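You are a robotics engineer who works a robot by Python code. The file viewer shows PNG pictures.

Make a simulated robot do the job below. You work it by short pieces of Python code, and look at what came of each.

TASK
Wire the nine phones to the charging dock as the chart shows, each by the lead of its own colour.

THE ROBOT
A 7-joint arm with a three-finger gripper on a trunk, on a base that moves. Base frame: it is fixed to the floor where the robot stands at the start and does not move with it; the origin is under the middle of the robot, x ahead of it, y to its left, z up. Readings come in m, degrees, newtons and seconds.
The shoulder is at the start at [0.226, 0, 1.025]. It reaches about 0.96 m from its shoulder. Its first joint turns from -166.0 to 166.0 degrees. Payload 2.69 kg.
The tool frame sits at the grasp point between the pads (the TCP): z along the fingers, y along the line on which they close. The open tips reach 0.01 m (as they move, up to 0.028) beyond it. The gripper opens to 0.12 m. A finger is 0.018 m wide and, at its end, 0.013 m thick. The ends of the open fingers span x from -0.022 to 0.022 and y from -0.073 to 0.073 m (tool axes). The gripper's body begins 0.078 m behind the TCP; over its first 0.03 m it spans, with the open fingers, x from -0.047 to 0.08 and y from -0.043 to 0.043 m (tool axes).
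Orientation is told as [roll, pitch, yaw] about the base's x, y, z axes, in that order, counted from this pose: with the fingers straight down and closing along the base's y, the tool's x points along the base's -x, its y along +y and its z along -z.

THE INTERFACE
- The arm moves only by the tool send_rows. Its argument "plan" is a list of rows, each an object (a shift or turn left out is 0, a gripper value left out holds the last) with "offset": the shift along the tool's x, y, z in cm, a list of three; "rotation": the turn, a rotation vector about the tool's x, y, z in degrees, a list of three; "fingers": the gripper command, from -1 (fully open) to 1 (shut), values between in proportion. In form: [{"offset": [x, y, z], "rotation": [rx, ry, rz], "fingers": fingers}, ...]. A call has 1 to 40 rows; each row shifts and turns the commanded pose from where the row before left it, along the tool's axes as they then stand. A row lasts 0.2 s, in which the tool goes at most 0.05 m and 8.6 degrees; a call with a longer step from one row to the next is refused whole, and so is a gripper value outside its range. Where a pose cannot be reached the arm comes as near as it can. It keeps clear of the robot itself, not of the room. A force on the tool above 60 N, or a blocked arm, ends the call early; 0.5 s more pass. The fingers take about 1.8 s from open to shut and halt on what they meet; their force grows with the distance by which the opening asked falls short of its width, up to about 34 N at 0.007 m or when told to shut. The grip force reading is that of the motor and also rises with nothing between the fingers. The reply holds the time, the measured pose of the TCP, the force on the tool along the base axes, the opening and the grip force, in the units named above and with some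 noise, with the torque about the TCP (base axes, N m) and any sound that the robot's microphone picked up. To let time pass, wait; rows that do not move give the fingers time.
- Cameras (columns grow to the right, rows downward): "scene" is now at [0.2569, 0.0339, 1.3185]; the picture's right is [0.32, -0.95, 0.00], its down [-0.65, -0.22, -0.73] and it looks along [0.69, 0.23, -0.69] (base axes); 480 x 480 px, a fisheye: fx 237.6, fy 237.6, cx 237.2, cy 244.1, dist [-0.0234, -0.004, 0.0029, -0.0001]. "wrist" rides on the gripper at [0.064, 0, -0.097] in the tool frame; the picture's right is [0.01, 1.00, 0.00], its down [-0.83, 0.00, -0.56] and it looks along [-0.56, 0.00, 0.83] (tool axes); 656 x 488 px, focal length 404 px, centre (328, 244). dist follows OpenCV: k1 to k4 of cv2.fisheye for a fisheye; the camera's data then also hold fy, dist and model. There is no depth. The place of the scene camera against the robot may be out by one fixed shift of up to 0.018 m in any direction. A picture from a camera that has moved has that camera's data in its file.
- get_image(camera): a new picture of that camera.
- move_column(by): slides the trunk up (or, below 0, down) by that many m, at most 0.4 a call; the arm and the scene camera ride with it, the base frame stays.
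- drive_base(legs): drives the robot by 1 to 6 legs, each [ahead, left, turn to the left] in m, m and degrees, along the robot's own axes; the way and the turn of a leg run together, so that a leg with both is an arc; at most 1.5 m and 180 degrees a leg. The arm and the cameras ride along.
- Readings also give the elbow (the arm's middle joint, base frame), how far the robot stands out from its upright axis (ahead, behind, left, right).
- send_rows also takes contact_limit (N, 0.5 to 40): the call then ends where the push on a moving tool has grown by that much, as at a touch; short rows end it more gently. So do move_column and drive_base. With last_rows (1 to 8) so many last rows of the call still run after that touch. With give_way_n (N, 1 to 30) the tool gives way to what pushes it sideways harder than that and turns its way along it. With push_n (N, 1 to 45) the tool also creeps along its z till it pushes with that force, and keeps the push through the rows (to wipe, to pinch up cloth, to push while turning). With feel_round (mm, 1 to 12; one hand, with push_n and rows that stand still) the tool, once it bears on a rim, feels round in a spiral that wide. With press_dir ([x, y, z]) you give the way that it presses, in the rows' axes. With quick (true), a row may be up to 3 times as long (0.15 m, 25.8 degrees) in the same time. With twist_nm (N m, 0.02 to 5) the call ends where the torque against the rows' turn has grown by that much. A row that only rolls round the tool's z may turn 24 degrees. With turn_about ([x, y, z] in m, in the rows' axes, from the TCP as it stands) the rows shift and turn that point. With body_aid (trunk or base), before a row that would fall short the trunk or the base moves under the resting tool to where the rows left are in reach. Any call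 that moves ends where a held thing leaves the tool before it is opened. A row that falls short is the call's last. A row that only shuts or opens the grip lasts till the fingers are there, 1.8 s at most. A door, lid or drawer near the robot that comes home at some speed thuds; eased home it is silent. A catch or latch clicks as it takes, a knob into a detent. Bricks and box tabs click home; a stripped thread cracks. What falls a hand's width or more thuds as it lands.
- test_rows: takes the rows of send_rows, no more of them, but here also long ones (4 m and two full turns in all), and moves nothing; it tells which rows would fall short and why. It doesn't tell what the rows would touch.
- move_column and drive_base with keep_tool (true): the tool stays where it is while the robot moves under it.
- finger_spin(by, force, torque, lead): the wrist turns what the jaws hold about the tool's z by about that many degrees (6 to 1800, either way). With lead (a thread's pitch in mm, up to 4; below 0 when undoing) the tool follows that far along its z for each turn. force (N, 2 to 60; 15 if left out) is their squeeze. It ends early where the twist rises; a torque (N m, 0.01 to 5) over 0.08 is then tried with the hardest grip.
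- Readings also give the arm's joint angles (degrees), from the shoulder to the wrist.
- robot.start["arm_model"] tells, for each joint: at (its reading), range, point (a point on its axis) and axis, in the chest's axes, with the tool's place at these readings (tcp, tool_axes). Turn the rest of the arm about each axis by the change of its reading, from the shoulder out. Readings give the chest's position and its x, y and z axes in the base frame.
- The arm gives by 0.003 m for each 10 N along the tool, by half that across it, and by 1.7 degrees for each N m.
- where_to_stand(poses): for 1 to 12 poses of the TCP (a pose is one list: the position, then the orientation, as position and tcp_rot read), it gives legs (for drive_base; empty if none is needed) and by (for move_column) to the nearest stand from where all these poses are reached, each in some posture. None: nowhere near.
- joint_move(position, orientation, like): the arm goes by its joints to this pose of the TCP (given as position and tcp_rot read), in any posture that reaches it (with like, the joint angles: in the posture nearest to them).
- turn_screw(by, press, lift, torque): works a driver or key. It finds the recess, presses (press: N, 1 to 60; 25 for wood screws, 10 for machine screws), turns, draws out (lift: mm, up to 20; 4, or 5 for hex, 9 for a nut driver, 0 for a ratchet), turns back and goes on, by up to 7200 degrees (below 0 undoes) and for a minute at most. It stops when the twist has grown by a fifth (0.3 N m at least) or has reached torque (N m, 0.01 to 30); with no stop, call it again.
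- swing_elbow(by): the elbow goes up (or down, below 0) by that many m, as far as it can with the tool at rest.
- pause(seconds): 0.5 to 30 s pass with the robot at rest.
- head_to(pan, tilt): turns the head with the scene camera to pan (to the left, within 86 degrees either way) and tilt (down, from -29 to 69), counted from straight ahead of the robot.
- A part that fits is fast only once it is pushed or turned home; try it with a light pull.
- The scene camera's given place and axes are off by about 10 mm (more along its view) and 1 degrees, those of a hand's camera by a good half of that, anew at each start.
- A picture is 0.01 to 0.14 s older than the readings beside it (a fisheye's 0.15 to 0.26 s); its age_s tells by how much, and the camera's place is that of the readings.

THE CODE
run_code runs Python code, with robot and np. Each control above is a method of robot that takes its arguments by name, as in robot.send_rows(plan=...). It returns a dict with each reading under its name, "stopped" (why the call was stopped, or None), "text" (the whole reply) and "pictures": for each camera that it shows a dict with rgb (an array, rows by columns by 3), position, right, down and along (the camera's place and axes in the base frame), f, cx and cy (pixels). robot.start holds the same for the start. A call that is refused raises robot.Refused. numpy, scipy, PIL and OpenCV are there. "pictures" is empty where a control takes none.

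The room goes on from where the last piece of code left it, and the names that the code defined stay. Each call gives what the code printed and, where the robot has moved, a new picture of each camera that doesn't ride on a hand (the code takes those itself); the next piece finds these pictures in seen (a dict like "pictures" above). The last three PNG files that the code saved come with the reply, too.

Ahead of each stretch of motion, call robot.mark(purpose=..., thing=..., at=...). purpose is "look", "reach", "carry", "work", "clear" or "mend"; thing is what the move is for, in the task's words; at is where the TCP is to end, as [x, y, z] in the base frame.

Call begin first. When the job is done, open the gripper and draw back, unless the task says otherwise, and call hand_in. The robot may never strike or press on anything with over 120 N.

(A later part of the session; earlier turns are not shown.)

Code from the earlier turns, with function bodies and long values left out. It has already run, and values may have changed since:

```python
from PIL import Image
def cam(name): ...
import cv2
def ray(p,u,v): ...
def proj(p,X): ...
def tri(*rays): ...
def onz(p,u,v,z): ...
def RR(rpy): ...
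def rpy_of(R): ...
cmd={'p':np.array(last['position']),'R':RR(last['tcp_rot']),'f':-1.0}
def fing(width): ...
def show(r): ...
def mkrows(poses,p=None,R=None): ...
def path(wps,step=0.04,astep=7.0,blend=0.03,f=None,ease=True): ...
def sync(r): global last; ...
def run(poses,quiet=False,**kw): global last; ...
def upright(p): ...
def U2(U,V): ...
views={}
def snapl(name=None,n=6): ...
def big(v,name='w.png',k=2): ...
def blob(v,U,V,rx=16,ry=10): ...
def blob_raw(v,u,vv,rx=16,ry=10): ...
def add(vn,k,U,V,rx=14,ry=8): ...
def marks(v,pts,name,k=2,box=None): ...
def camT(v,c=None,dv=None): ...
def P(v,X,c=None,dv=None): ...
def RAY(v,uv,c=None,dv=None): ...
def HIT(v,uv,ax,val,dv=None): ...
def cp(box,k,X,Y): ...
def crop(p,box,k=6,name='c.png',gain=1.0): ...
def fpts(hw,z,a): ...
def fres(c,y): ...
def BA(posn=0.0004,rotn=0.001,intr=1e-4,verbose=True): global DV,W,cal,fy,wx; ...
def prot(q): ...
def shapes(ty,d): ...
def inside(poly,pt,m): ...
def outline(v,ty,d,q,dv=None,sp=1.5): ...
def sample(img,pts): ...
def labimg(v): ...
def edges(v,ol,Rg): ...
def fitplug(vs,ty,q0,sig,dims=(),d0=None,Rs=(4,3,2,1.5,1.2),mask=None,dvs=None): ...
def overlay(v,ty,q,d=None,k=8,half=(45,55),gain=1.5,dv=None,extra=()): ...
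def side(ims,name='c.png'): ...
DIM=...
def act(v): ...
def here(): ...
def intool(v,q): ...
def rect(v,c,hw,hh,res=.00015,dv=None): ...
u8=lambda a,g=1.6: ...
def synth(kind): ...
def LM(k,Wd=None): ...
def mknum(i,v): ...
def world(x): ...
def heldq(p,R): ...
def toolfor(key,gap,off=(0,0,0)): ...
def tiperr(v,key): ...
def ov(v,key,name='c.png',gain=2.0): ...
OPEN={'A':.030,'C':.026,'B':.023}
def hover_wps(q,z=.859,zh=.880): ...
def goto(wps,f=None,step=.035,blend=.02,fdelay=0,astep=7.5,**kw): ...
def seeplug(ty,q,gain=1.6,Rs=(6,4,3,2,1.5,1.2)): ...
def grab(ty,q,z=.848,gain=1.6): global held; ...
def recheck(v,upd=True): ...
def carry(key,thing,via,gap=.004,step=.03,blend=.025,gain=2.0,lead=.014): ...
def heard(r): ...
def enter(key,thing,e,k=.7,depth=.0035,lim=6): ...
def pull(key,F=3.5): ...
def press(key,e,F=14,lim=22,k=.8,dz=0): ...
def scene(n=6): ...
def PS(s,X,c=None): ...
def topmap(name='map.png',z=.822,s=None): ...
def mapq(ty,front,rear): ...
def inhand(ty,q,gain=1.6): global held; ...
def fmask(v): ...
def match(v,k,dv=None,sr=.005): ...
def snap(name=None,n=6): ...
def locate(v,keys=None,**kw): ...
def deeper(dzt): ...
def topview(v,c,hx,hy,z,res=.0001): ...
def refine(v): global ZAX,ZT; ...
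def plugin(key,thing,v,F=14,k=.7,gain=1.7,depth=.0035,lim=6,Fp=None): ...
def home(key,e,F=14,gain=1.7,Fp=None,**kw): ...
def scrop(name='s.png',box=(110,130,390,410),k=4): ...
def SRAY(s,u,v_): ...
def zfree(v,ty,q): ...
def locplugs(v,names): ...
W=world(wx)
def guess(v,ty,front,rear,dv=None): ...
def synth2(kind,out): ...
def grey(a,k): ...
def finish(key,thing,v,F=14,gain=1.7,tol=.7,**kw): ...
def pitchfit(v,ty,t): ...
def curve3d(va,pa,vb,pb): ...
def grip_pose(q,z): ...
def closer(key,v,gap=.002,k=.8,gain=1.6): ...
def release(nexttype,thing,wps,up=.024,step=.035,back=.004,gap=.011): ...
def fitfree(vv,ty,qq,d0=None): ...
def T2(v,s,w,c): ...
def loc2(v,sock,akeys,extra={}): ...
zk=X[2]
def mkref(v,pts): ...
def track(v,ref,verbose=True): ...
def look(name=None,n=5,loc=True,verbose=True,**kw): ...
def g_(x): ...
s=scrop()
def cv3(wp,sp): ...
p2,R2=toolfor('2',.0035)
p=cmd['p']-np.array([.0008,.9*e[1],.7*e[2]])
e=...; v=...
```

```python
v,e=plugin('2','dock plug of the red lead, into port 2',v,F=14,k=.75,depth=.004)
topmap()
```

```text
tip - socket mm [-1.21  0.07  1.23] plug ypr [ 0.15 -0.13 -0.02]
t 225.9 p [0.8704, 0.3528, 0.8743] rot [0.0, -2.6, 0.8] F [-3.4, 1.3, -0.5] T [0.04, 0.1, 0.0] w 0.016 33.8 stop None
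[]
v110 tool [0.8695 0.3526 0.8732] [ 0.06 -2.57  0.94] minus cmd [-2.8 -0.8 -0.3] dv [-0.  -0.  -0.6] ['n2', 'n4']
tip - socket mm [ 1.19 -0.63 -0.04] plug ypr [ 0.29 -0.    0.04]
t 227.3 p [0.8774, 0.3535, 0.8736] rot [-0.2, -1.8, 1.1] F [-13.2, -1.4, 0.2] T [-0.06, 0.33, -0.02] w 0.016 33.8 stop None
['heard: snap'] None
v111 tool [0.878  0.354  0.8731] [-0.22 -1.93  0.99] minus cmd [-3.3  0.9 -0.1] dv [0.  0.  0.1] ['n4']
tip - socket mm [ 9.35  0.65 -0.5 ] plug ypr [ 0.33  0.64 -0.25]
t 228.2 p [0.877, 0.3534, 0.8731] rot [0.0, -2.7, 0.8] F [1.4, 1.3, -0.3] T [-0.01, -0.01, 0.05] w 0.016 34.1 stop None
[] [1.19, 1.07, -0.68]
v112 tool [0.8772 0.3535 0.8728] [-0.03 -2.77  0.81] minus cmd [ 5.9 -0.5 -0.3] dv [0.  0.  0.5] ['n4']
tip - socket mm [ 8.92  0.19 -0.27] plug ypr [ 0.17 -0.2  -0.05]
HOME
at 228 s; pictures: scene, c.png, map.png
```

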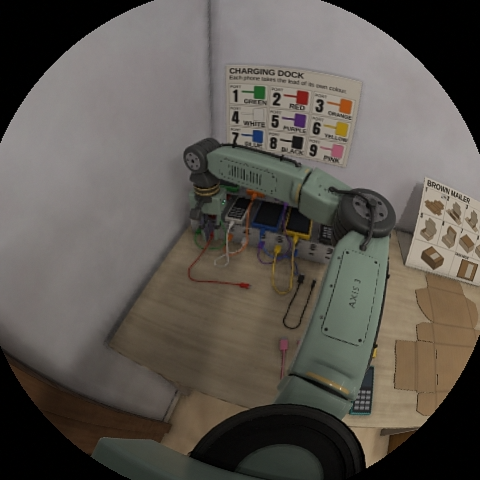

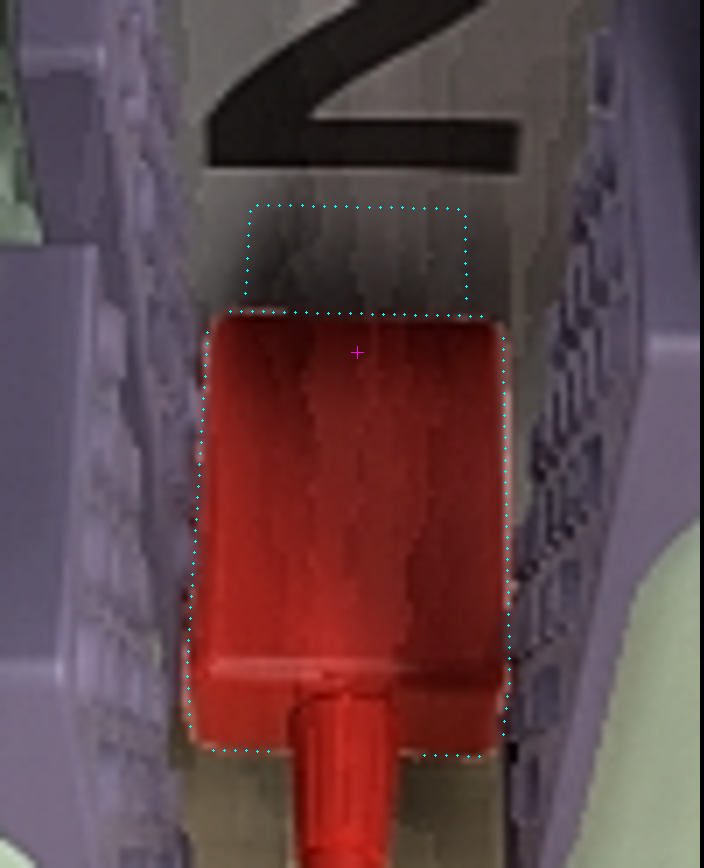

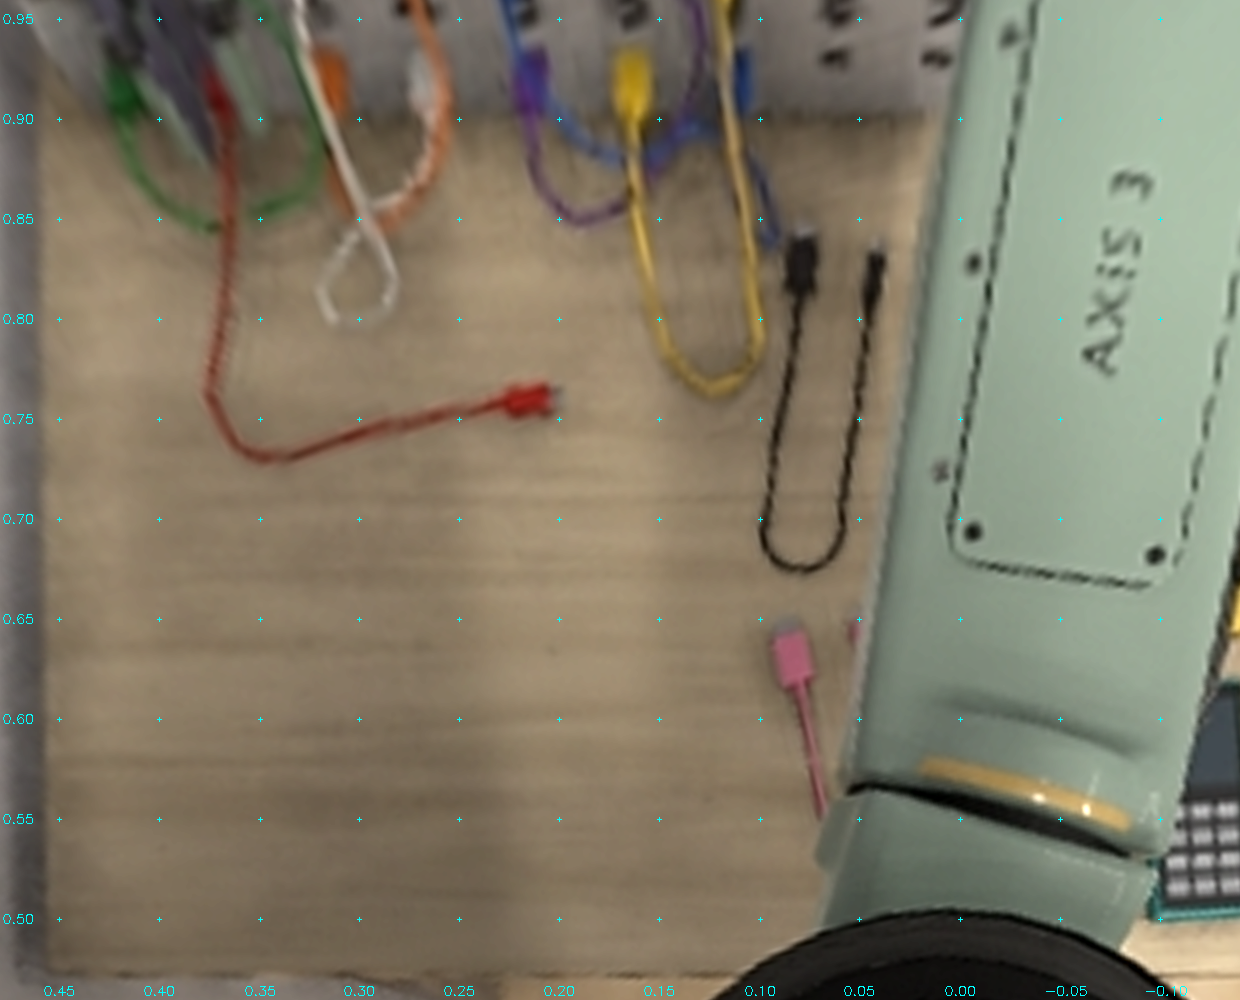

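```python
PITCH=0.0;BACK=.0238
q=mapq('C',(549,398),(505,402));print(q,np.degrees(q[3]));g,R=grip_pose(q,.862)
via=[((.853,.364,.945),[0,0,0]),((.795,.305,.952),[0,0,-38]),(g+[.002,.004,.06],R),(g,R)]
t=robot.test_rows(plan=mkrows(path([(cmd['p']+[-.008,.003,.024],None)]+via+[(grip_pose(q,.848)[0],R)])))['text'];print(t)
if 'every row is in reach' in t:
    wps=release('C','red lead',via,back=.008);wps[0][0][1]+=.003
    robot.mark(purpose='reach',thing='small plug of the red lead',at=[float(x) for x in grip_pose(q,.8481)[0]])
    r=goto(wps,f=fing(OPEN['C']),fdelay=4,blend=.03,step=.04)
    v,q=seeplug('C',q,Rs=(10,6,4,3,2,1.5,1.2));fitfree(v,'C',q)
```

```text
[ 0.761   0.2055  0.8216 -1.4801  0.      0.    ] -84.8055710922652
every row is in reach
t 232.4 p [0.7582, 0.2302, 0.8634] rot [0.0, 0.0, -85.0] F [0.3, 0.0, -0.3] T [0.03, 0.0, 0.03] w 0.0262 0.0 stop None
no landmarks
v113 tool [0.7574 0.23   0.8618] [  0.2   -0.04 -85.02] minus cmd [-1.4  0.8 -0.2] dv [0.  0.  0.3] []
plug [ 0.7619  0.2047  0.8215 -1.4446  0.0002  0.    ] yaw -82.8 res 0.09 moved [ 0.9 -0.8 -0.1]
free: dz -0.3 pitch 0.6 0.1
at 232 s; pictures: scene, w1.png, c.png
```

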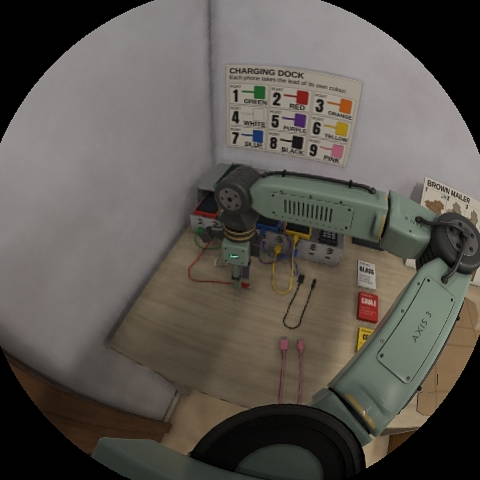

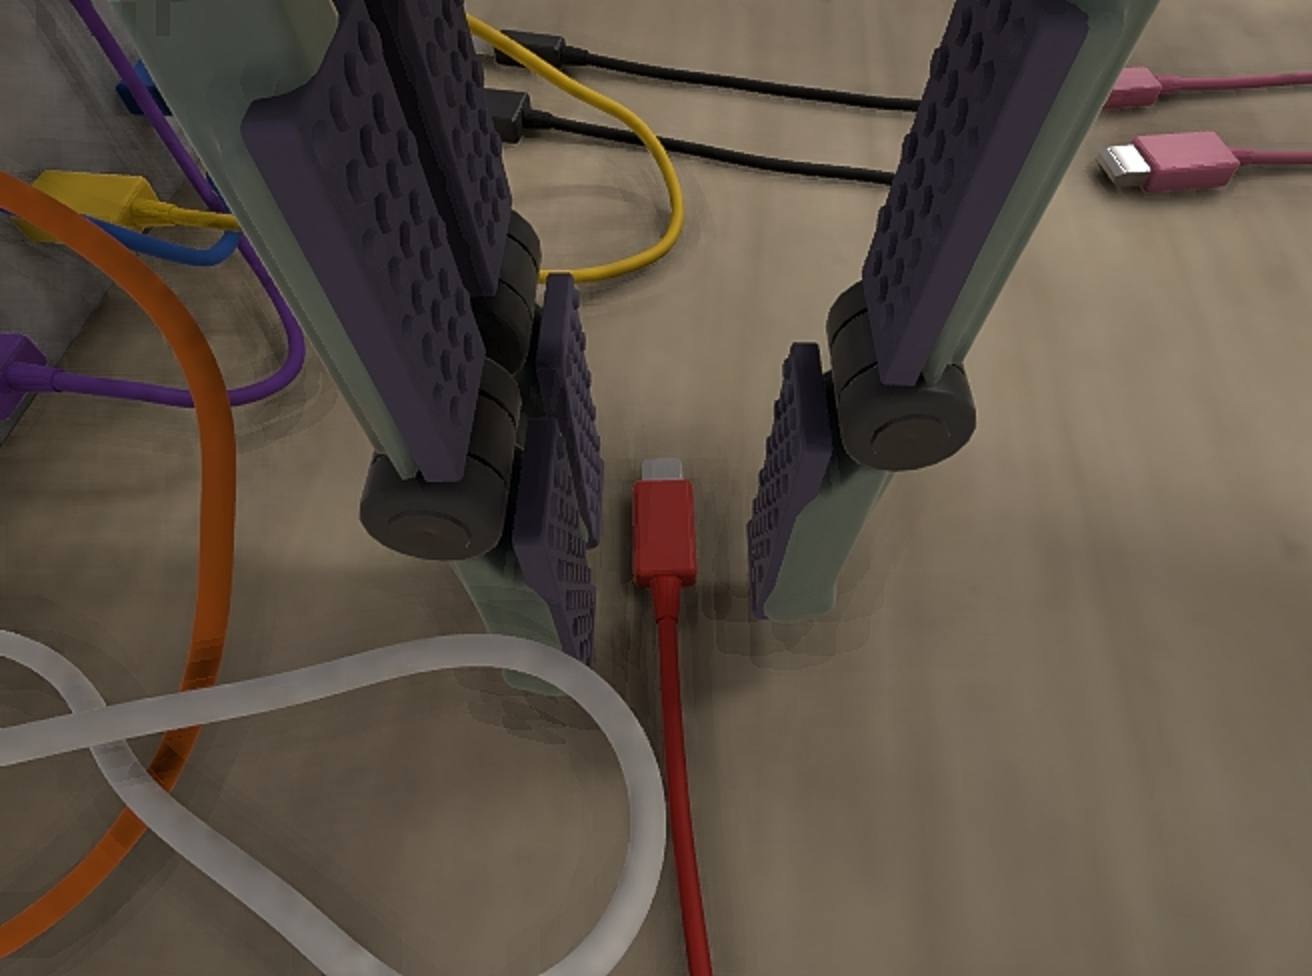

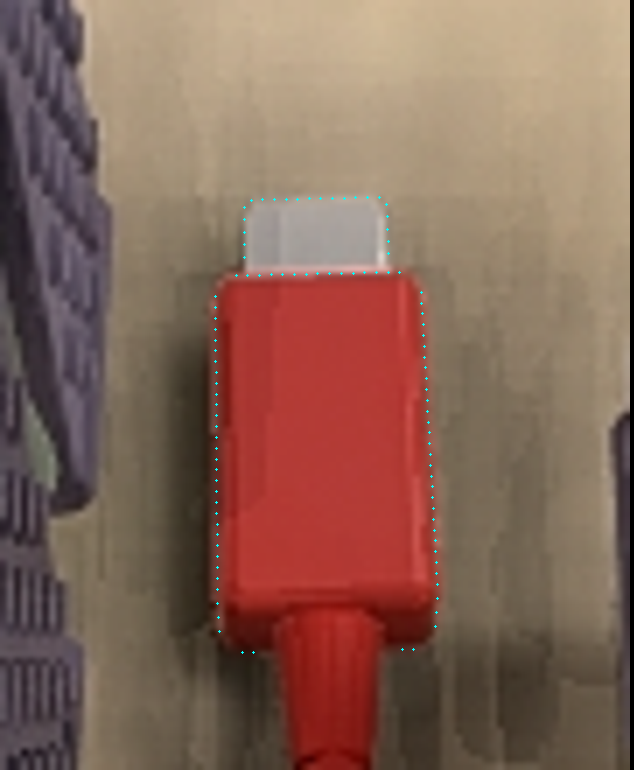

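```python
v=grab('C',q,z=.8481)
fitfree(v,'C',heldq(v['P'],v['RR']))
```

```text
t 233.8 p [0.7595, 0.2274, 0.8487] rot [0.1, 0.1, -82.9] F [0.0, -0.3, 0.3] T [0.01, -0.01, -0.03] w 0.0262 0.0 stop None
t 234.8 p [0.7595, 0.2274, 0.8486] rot [0.1, 0.1, -82.9] F [0.1, -0.6, 0.7] T [0.01, 0.01, 0.04] w 0.0122 34.0 stop None
no landmarks
v114 tool [0.7583 0.2266 0.848 ] [  0.02  -0.05 -82.82] minus cmd [-0.7 -1.8 -0.1] dv [0.  0.  0.1] []
gripped [ 0.761   0.2037  0.8218 -1.4556 -0.0001 -0.0001] shift mm [-0.91 -1.09  0.29] in tool [-0.023  -0.0002  0.0262] yaw -0.58 res 0.16 w 0.0122
free: dz 0.73 pitch 0.1 0.15
at 235 s; pictures: scene, w1.png, c.png
```

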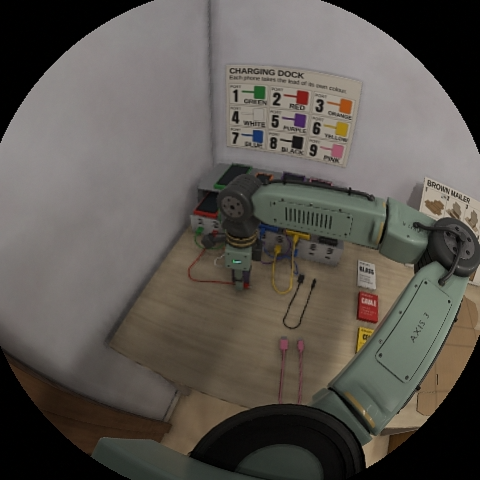

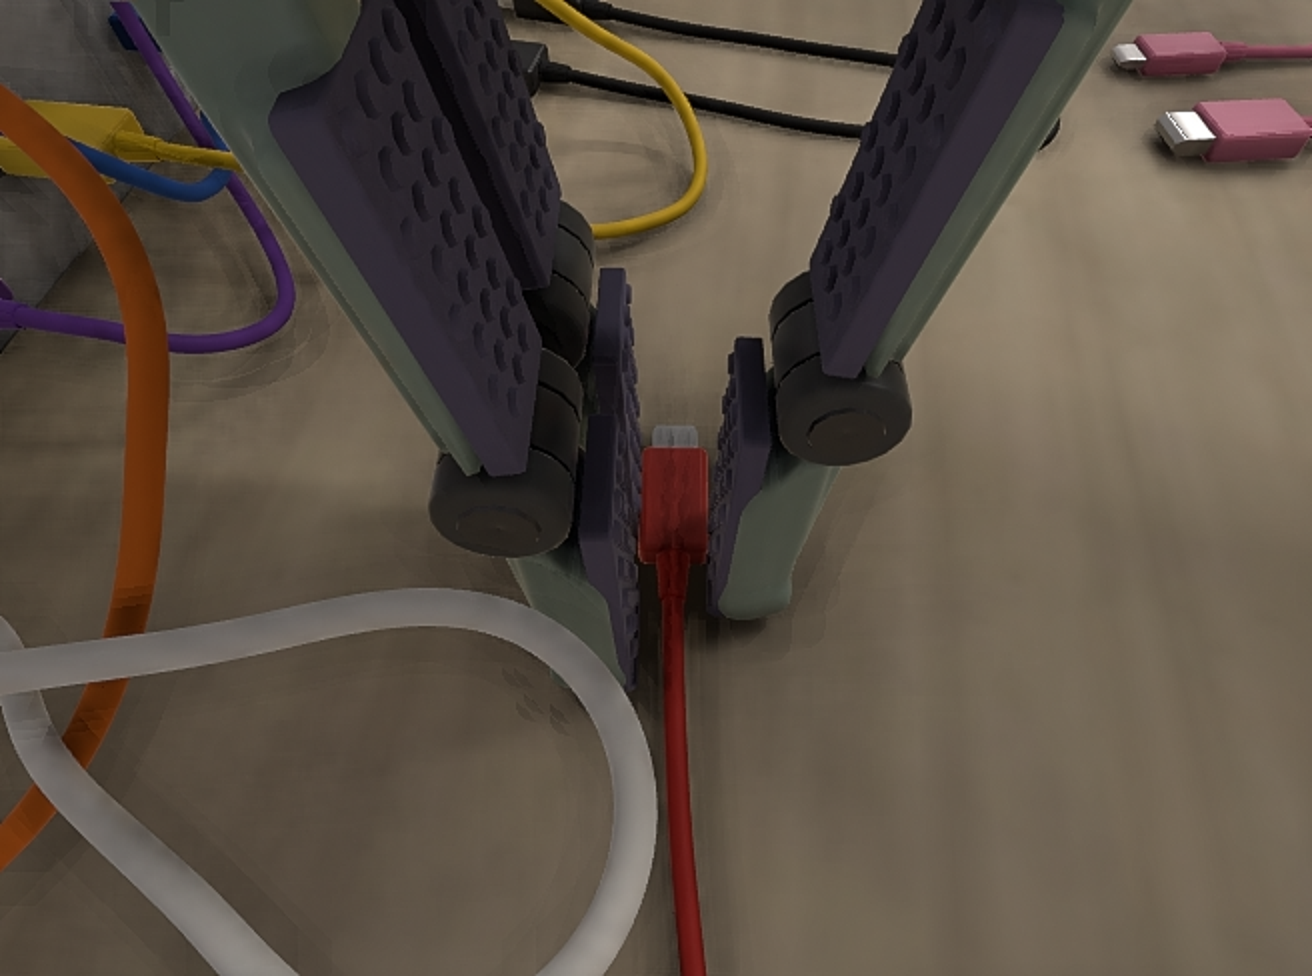

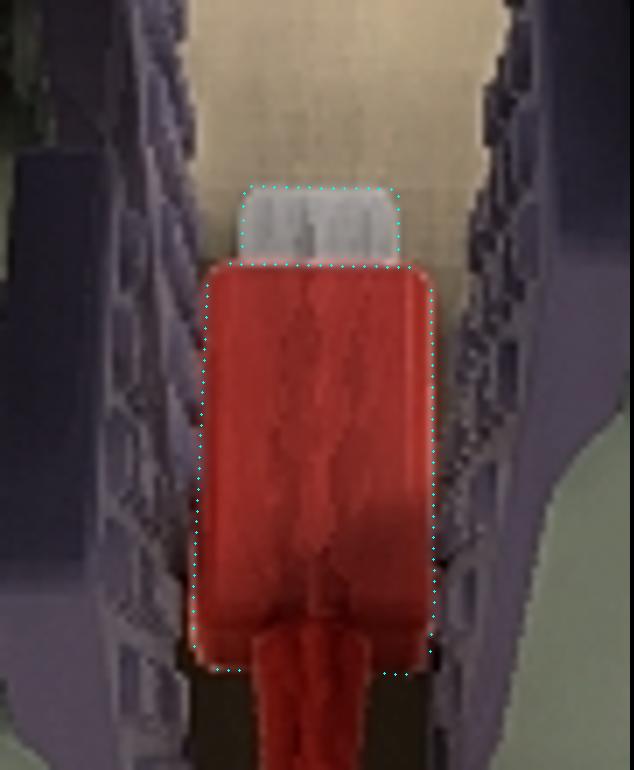

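```python
pr,Rr=toolfor('red',.005);print(pr)
v=carry('red','small plug of the red lead, to the red phone',[((.725,.236,.878),[0,0,-74]),((.722,.305,.945),[0,0,-42]),((.79,.378,.95),[0,0,-4])],gap=.005,step=.035,blend=.035,lead=.025)
scrop()
```

```text
[0.8737 0.3893 0.922 ]
t 238.4 p [0.8743, 0.3899, 0.9215] rot [0.1, 0.1, 0.7] F [-0.5, 0.2, 0.0] T [0.02, -0.02, 0.0] w 0.0122 33.9 stop None
v115 tool [0.8742 0.3905 0.9211] [0.07 0.09 0.57] minus cmd [ 0.5  1.2 -0.9] dv [ 1.2  0.4 -0.5] ['n2', 'n4']
tip - socket mm [-4.6   1.09 -0.98] plug ypr [-0.01  0.14  0.05]
in-hand shift mm [ 0.02 -0.01 -0.01] yaw 0.0 res 0.09
at 238 s; pictures: scene, w1.png, c.png, s.png
```

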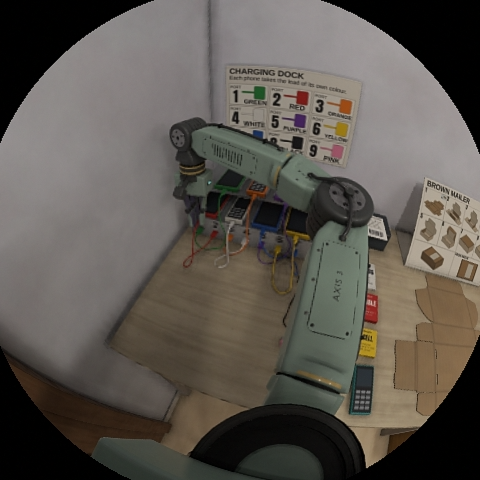

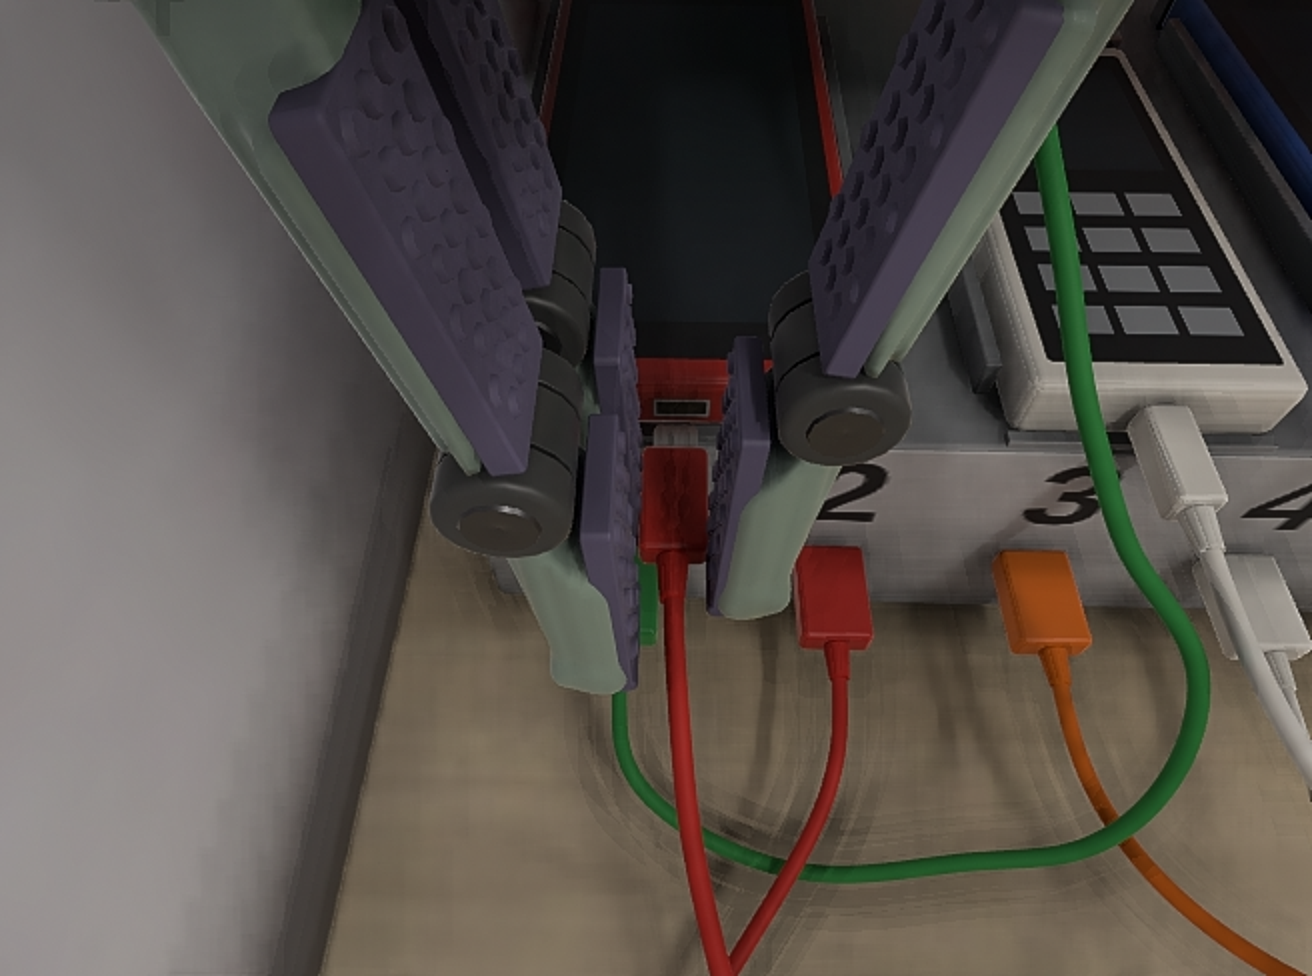

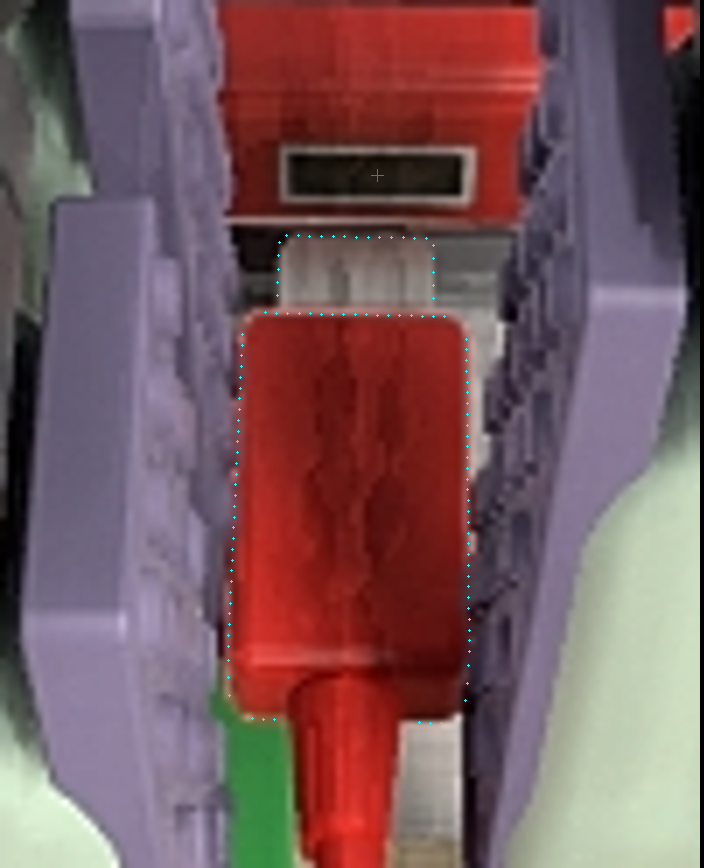

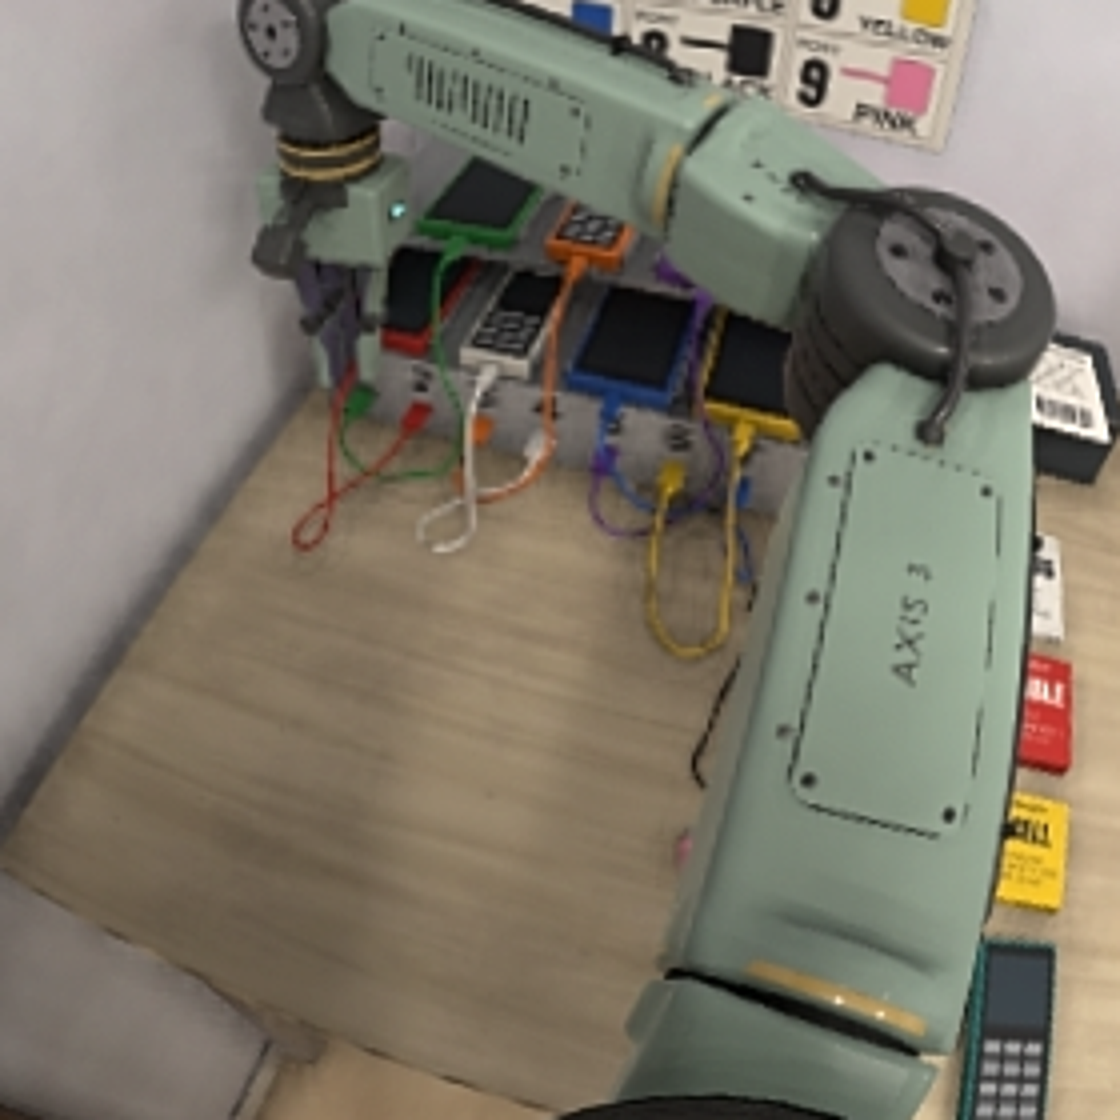

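```python
ug=P(v,W['red'],dv=v['dv'])-np.array([.5,0])/7
so={'red':ug};so.update({k:g[0] for k,g in v['got'].items()})
loc2(v,so,['2','3']);tiperr(v,'red')
REF=mkref(v,[(1178,300,zk),(1166,262,zk),(1140,222,zk),(1205,335,zk),(1243,336,zk),(1281,364,zk),(1118,56,zk),(1010,436,.8915),(858,520,.866),(1050,522,.866),(868,470,.879),(1003,554,.8504),(1072,553,.8504),(858,549,.8504),(868,640,.8504),(1088,646,.8504),(810,8,zk-.001)])
v=closer('red',v,gap=.0022,k=.85,gain=1.7)
```

```text
2 [-0.93 -0.18 -0.01] 0.12
  3 [-1.05 -0.42 -0.03] 0.28
dv [ 1.21  0.36 -0.49 -0.25 -0.05  0.64] res [[0.1, 0.0], [-0.0, -0.1], [0.1, 0.1], [-0.5, -0.1], [-0.4, 0.0]]
tool [0.8742 0.3905 0.9211]
tip - socket mm [-4.62  1.1  -0.96] plug ypr [-0.01  0.14  0.05]
tip - socket mm [-4.62  1.1  -0.96] plug ypr [-0.01  0.14  0.05]
t 239.0 p [0.8771, 0.3893, 0.9232] rot [0.1, 0.2, 0.7] F [-0.3, 0.0, 0.3] T [0.01, -0.01, 0.02] w 0.0122 33.7 stop None
track dv [-1.25  0.66 -1.04  0.85 -1.01  0.19] n 17 res [ 0.1  0.1  0.1  0.   0.2  0.1  1.2  0.2  0.1  0.1  0.6  0.4  0.2  0.1  0.1  0.2 11.6]
v116 tool [0.8769 0.3896 0.9227] [0.06 0.11 0.63] minus cmd [ 0.3 -0.   0.8] dv [-1.2  0.7 -1. ] ['track', 't2']
tip - socket mm [-1.93  0.18  0.66] plug ypr [0.05 0.16 0.04]
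at 239 s; pictures: scene, c.png
```

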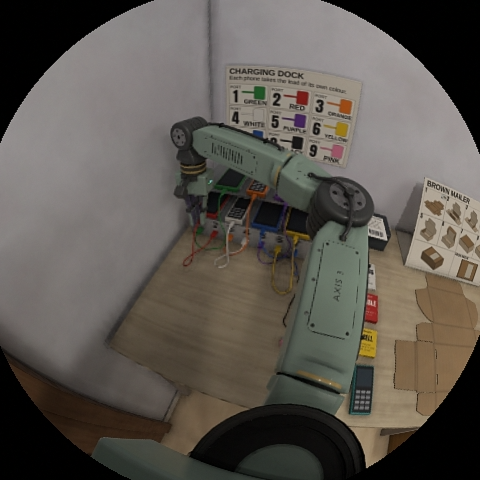

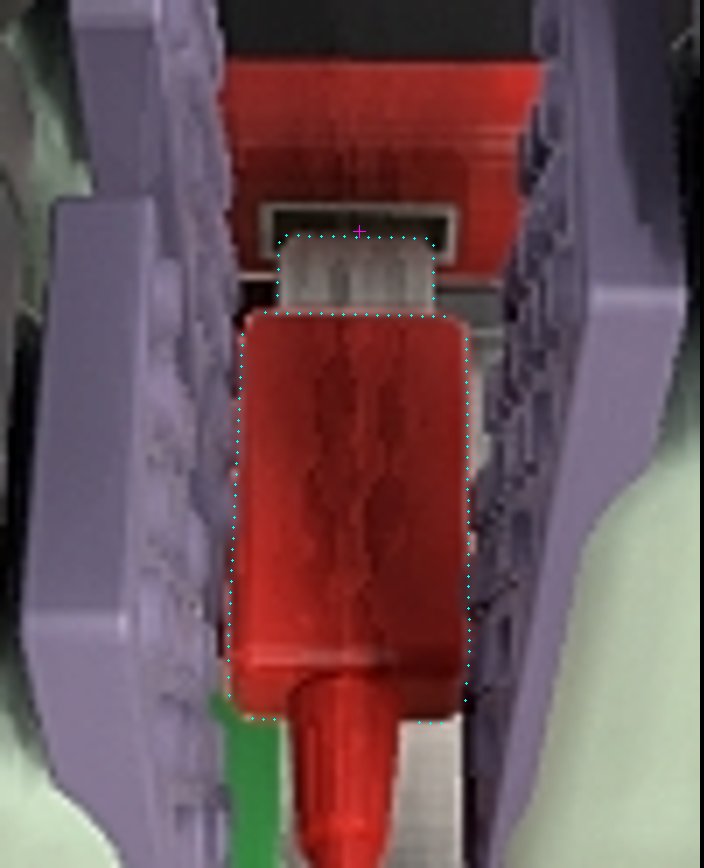

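```python
REF['X']=np.delete(REF['X'],[6,16],0)
v,e=plugin('red','small plug of the red lead, into the red phone',v,F=13,k=.6,depth=.004,gain=1.7,Fp=3.5);big(v,'w1.png')
```

```text
tip - socket mm [-1.93  0.18  0.66] plug ypr [0.05 0.16 0.04]
t 240.1 p [0.8811, 0.3906, 0.9228] rot [0.0, 0.6, 0.7] F [-4.7, -0.7, 0.4] T [0.02, 0.12, 0.0] w 0.0126 33.3 stop None
[]
track dv [ 0.21  0.81 -0.4  -0.79 -0.47  1.35] n 15 res [0.1 0.3 0.2 0.2 0.1 0.2 0.4 0.1 0.1 0.5 0.  0.1 0.1 0.1 0.1]
v117 tool [0.8808 0.39   0.9225] [0.15 0.53 0.68] minus cmd [-2.   0.6  0.2] dv [ 0.2  0.8 -0.4] ['track', 't2']
tip - socket mm [1.81 0.69 0.21] plug ypr [0.1  0.59 0.12]
at 240 s; pictures: scene, c.png, w1.png
```

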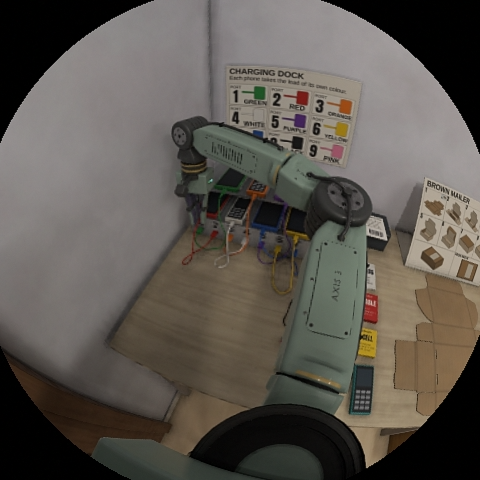

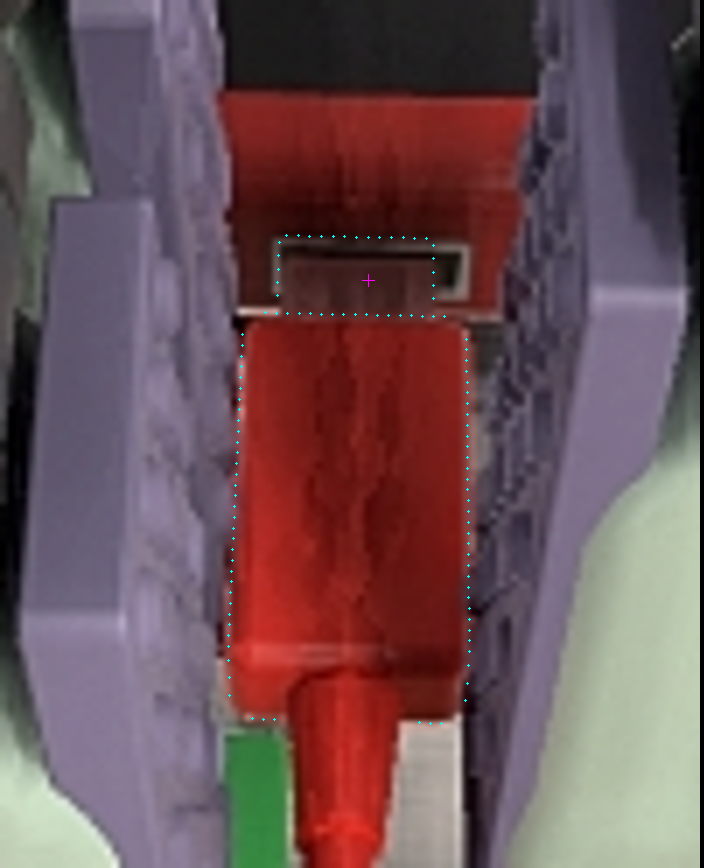

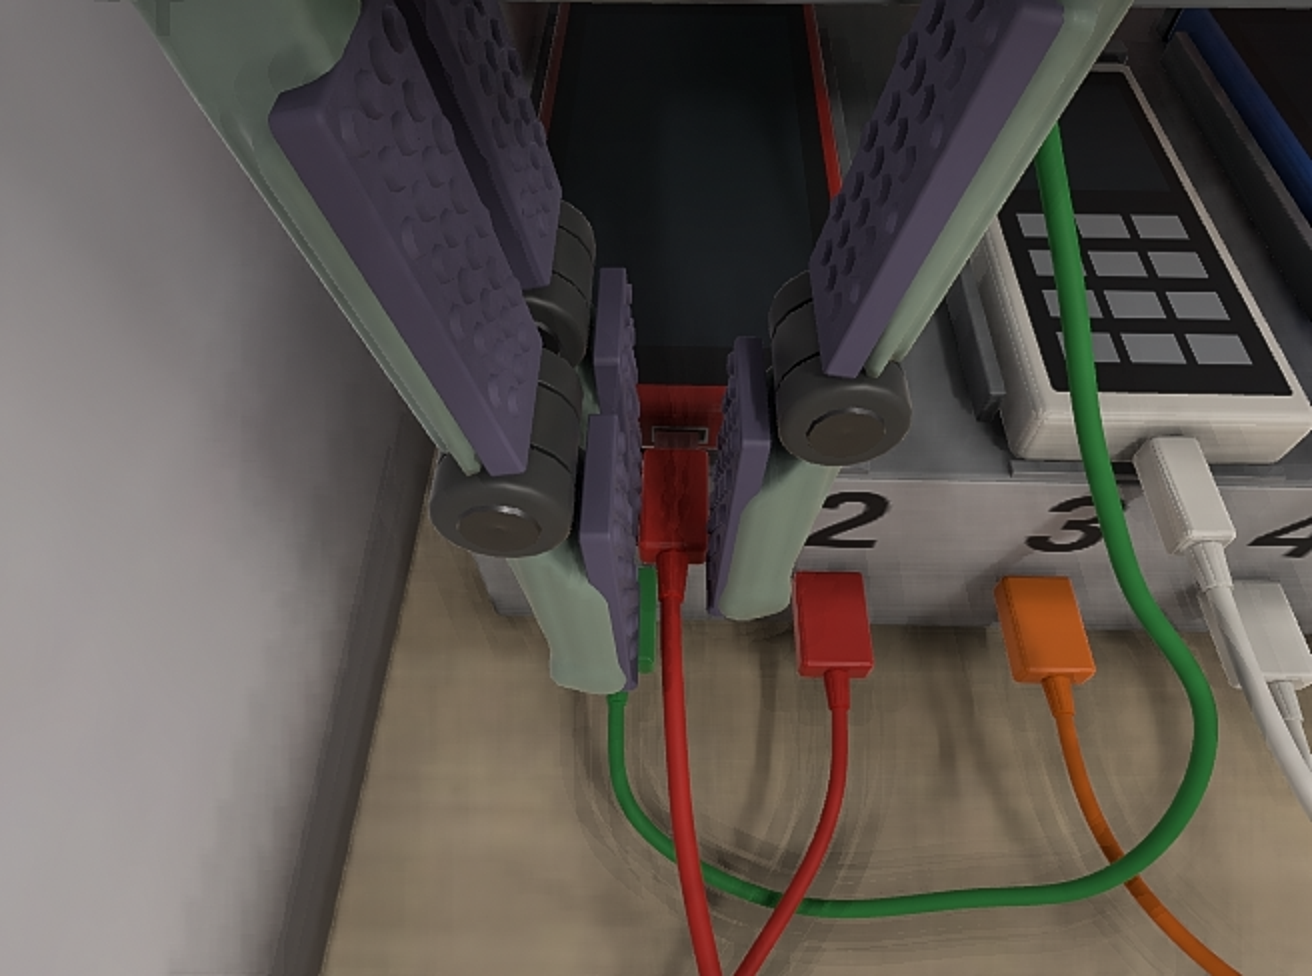

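```python
for vv in (views['v116'],v):
    q0=heldq(vv['P'],vv['RR'])
    qq,d,er=fitplug([vv],'C',q0,[.002,.002,.0008,.05,.2,.002],dvs=[vv['dv']],Rs=(3,3,2,1.5,1.2),mask=lambda o:o[0]==0)
    tip=qq[:3]+prot(qq)[:,0]*DIM['C']['l']
    print(((qq-q0)[:3]*1000).round(2),np.degrees(qq[3:]).round(2),round(er,2),'tip',((tip-W['red'])*1000).round(2))
A_=[cv2.resize(u8(upright(x)[185:320,305:370].astype(float),2.2),None,fx=8,fy=8,interpolation=cv2.INTER_CUBIC) for x in(views['v116'],v,views['v102'],views['v58'],views['v50'])]
Image.fromarray(np.hstack(A_)).save('c.png')
```

```text
[ 0.49 -0.04 -0.62] [-0.08 -0.4   0.03] 0.11 tip [-1.43  0.12  0.1 ]
[ 0.18 -0.13 -0.59] [-0.39  1.3   0.13] 0.12 tip [ 1.99  0.5  -0.46]
at 240 s; pictures: none, as the robot has not moved
```

```python
A_=[cv2.resize(u8(upright(x)[195:315,312:362].astype(float),2.0),None,fx=8,fy=8,interpolation=cv2.INTER_CUBIC) for x in(views['v116'],views['v117'],views['v102'],views['v58'])]
Image.fromarray(np.hstack(A_)).save('cmp.png')
```

```text
at 240 s; pictures: cmp.png
```

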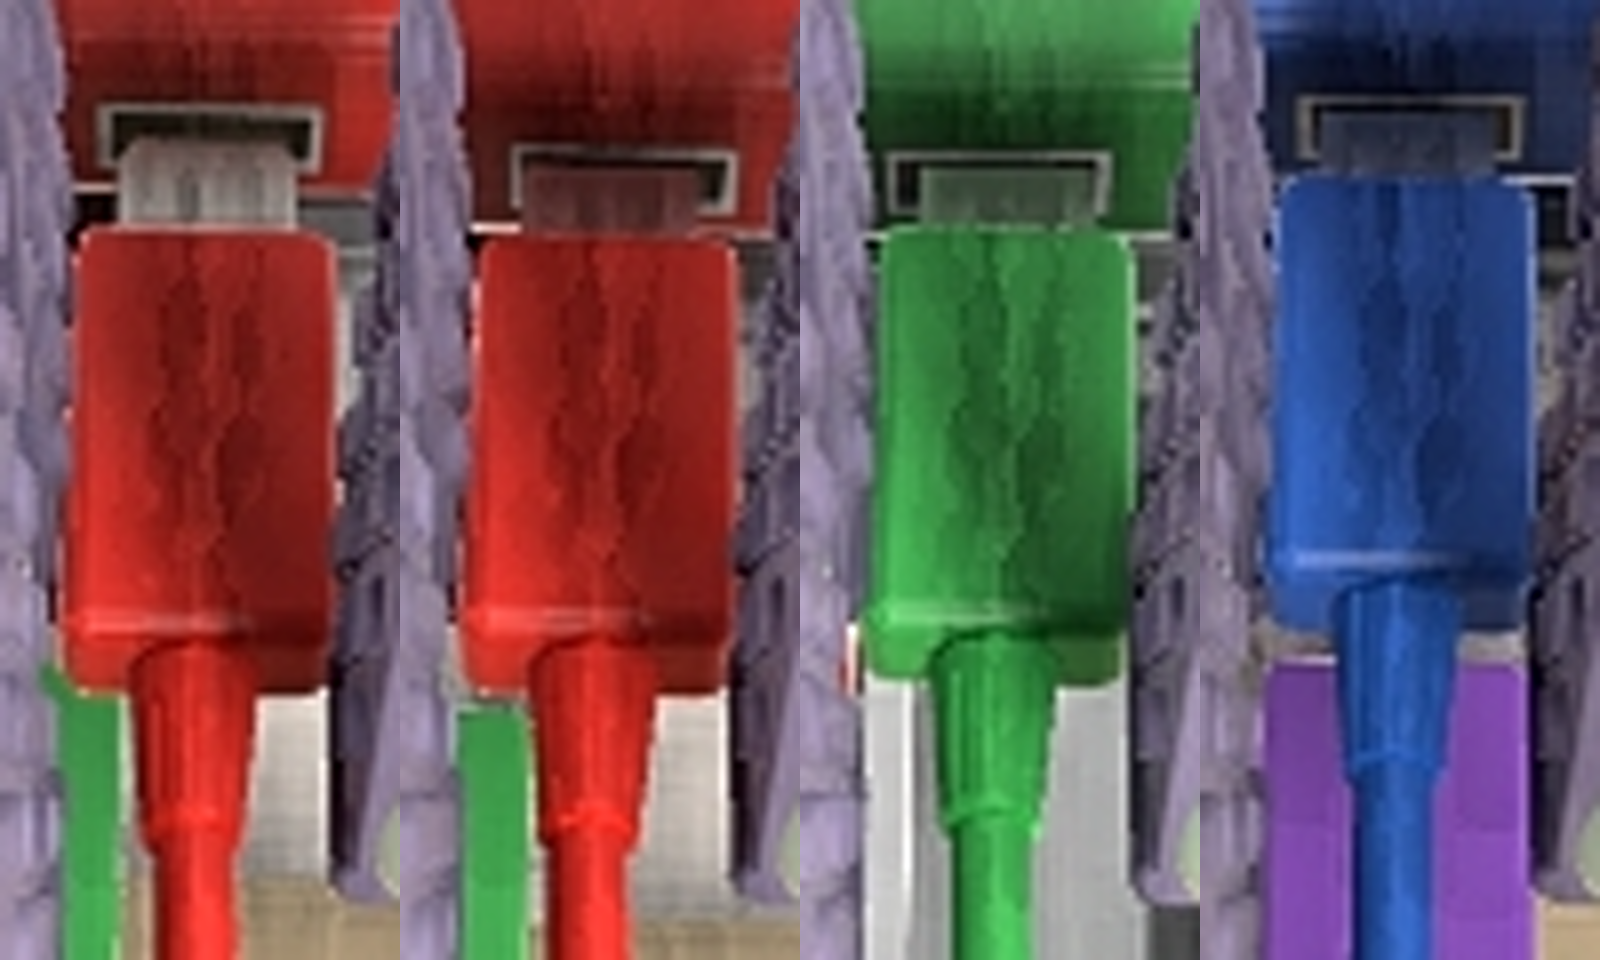

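```python
v,e=home('red',e,F=13,Fp=3.5);big(v,'w1.png');scrop()
```

```text
t 241.1 p [0.8871, 0.3883, 0.9227] rot [0.0, 1.0, 0.8] F [-11.3, -1.0, -0.7] T [-0.04, 0.35, 0.0] w 0.0126 33.4 stop None
['heard: snap'] None
track dv [-0.11  0.76  0.48 -0.9   0.03  0.69] n 14 res [0.1 0.2 0.1 0.2 0.6 0.4 0.4 0.4 0.8 0.5 0.4 0.3 0.2 5.9]
v118 tool [0.8861 0.3899 0.9225] [0.03 0.97 0.87] minus cmd [-2.5  0.4 -0. ] dv [-0.1  0.8  0.5] ['track', 't2']
tip - socket mm [ 6.95  0.57 -0.01] plug ypr [ 0.29  1.02 -0.  ]
t 242.0 p [0.8857, 0.3894, 0.9228] rot [0.0, 0.1, 0.6] F [1.0, -0.1, -1.1] T [0.0, 0.05, 0.0] w 0.0126 34.0 stop None
[] [0.37, 0.1, -0.91]
track dv [ 0.26 -0.52 -0.11 -0.83 -0.15  0.8 ] n 14 res [0.1 0.1 0.2 0.  0.5 0.3 0.4 0.4 0.7 0.6 0.4 0.4 0.1 4.3]
v119 tool [0.8854 0.3893 0.9228] [0.07 0.2  0.62] minus cmd [ 5.2 -0.6  0.3] dv [ 0.3 -0.5 -0.1] ['track', 't2']
tip - socket mm [ 6.57 -0.1   0.63] plug ypr [0.04 0.26 0.05]
HOME
at 242 s; pictures: scene, c.png, w1.png, s.png
```

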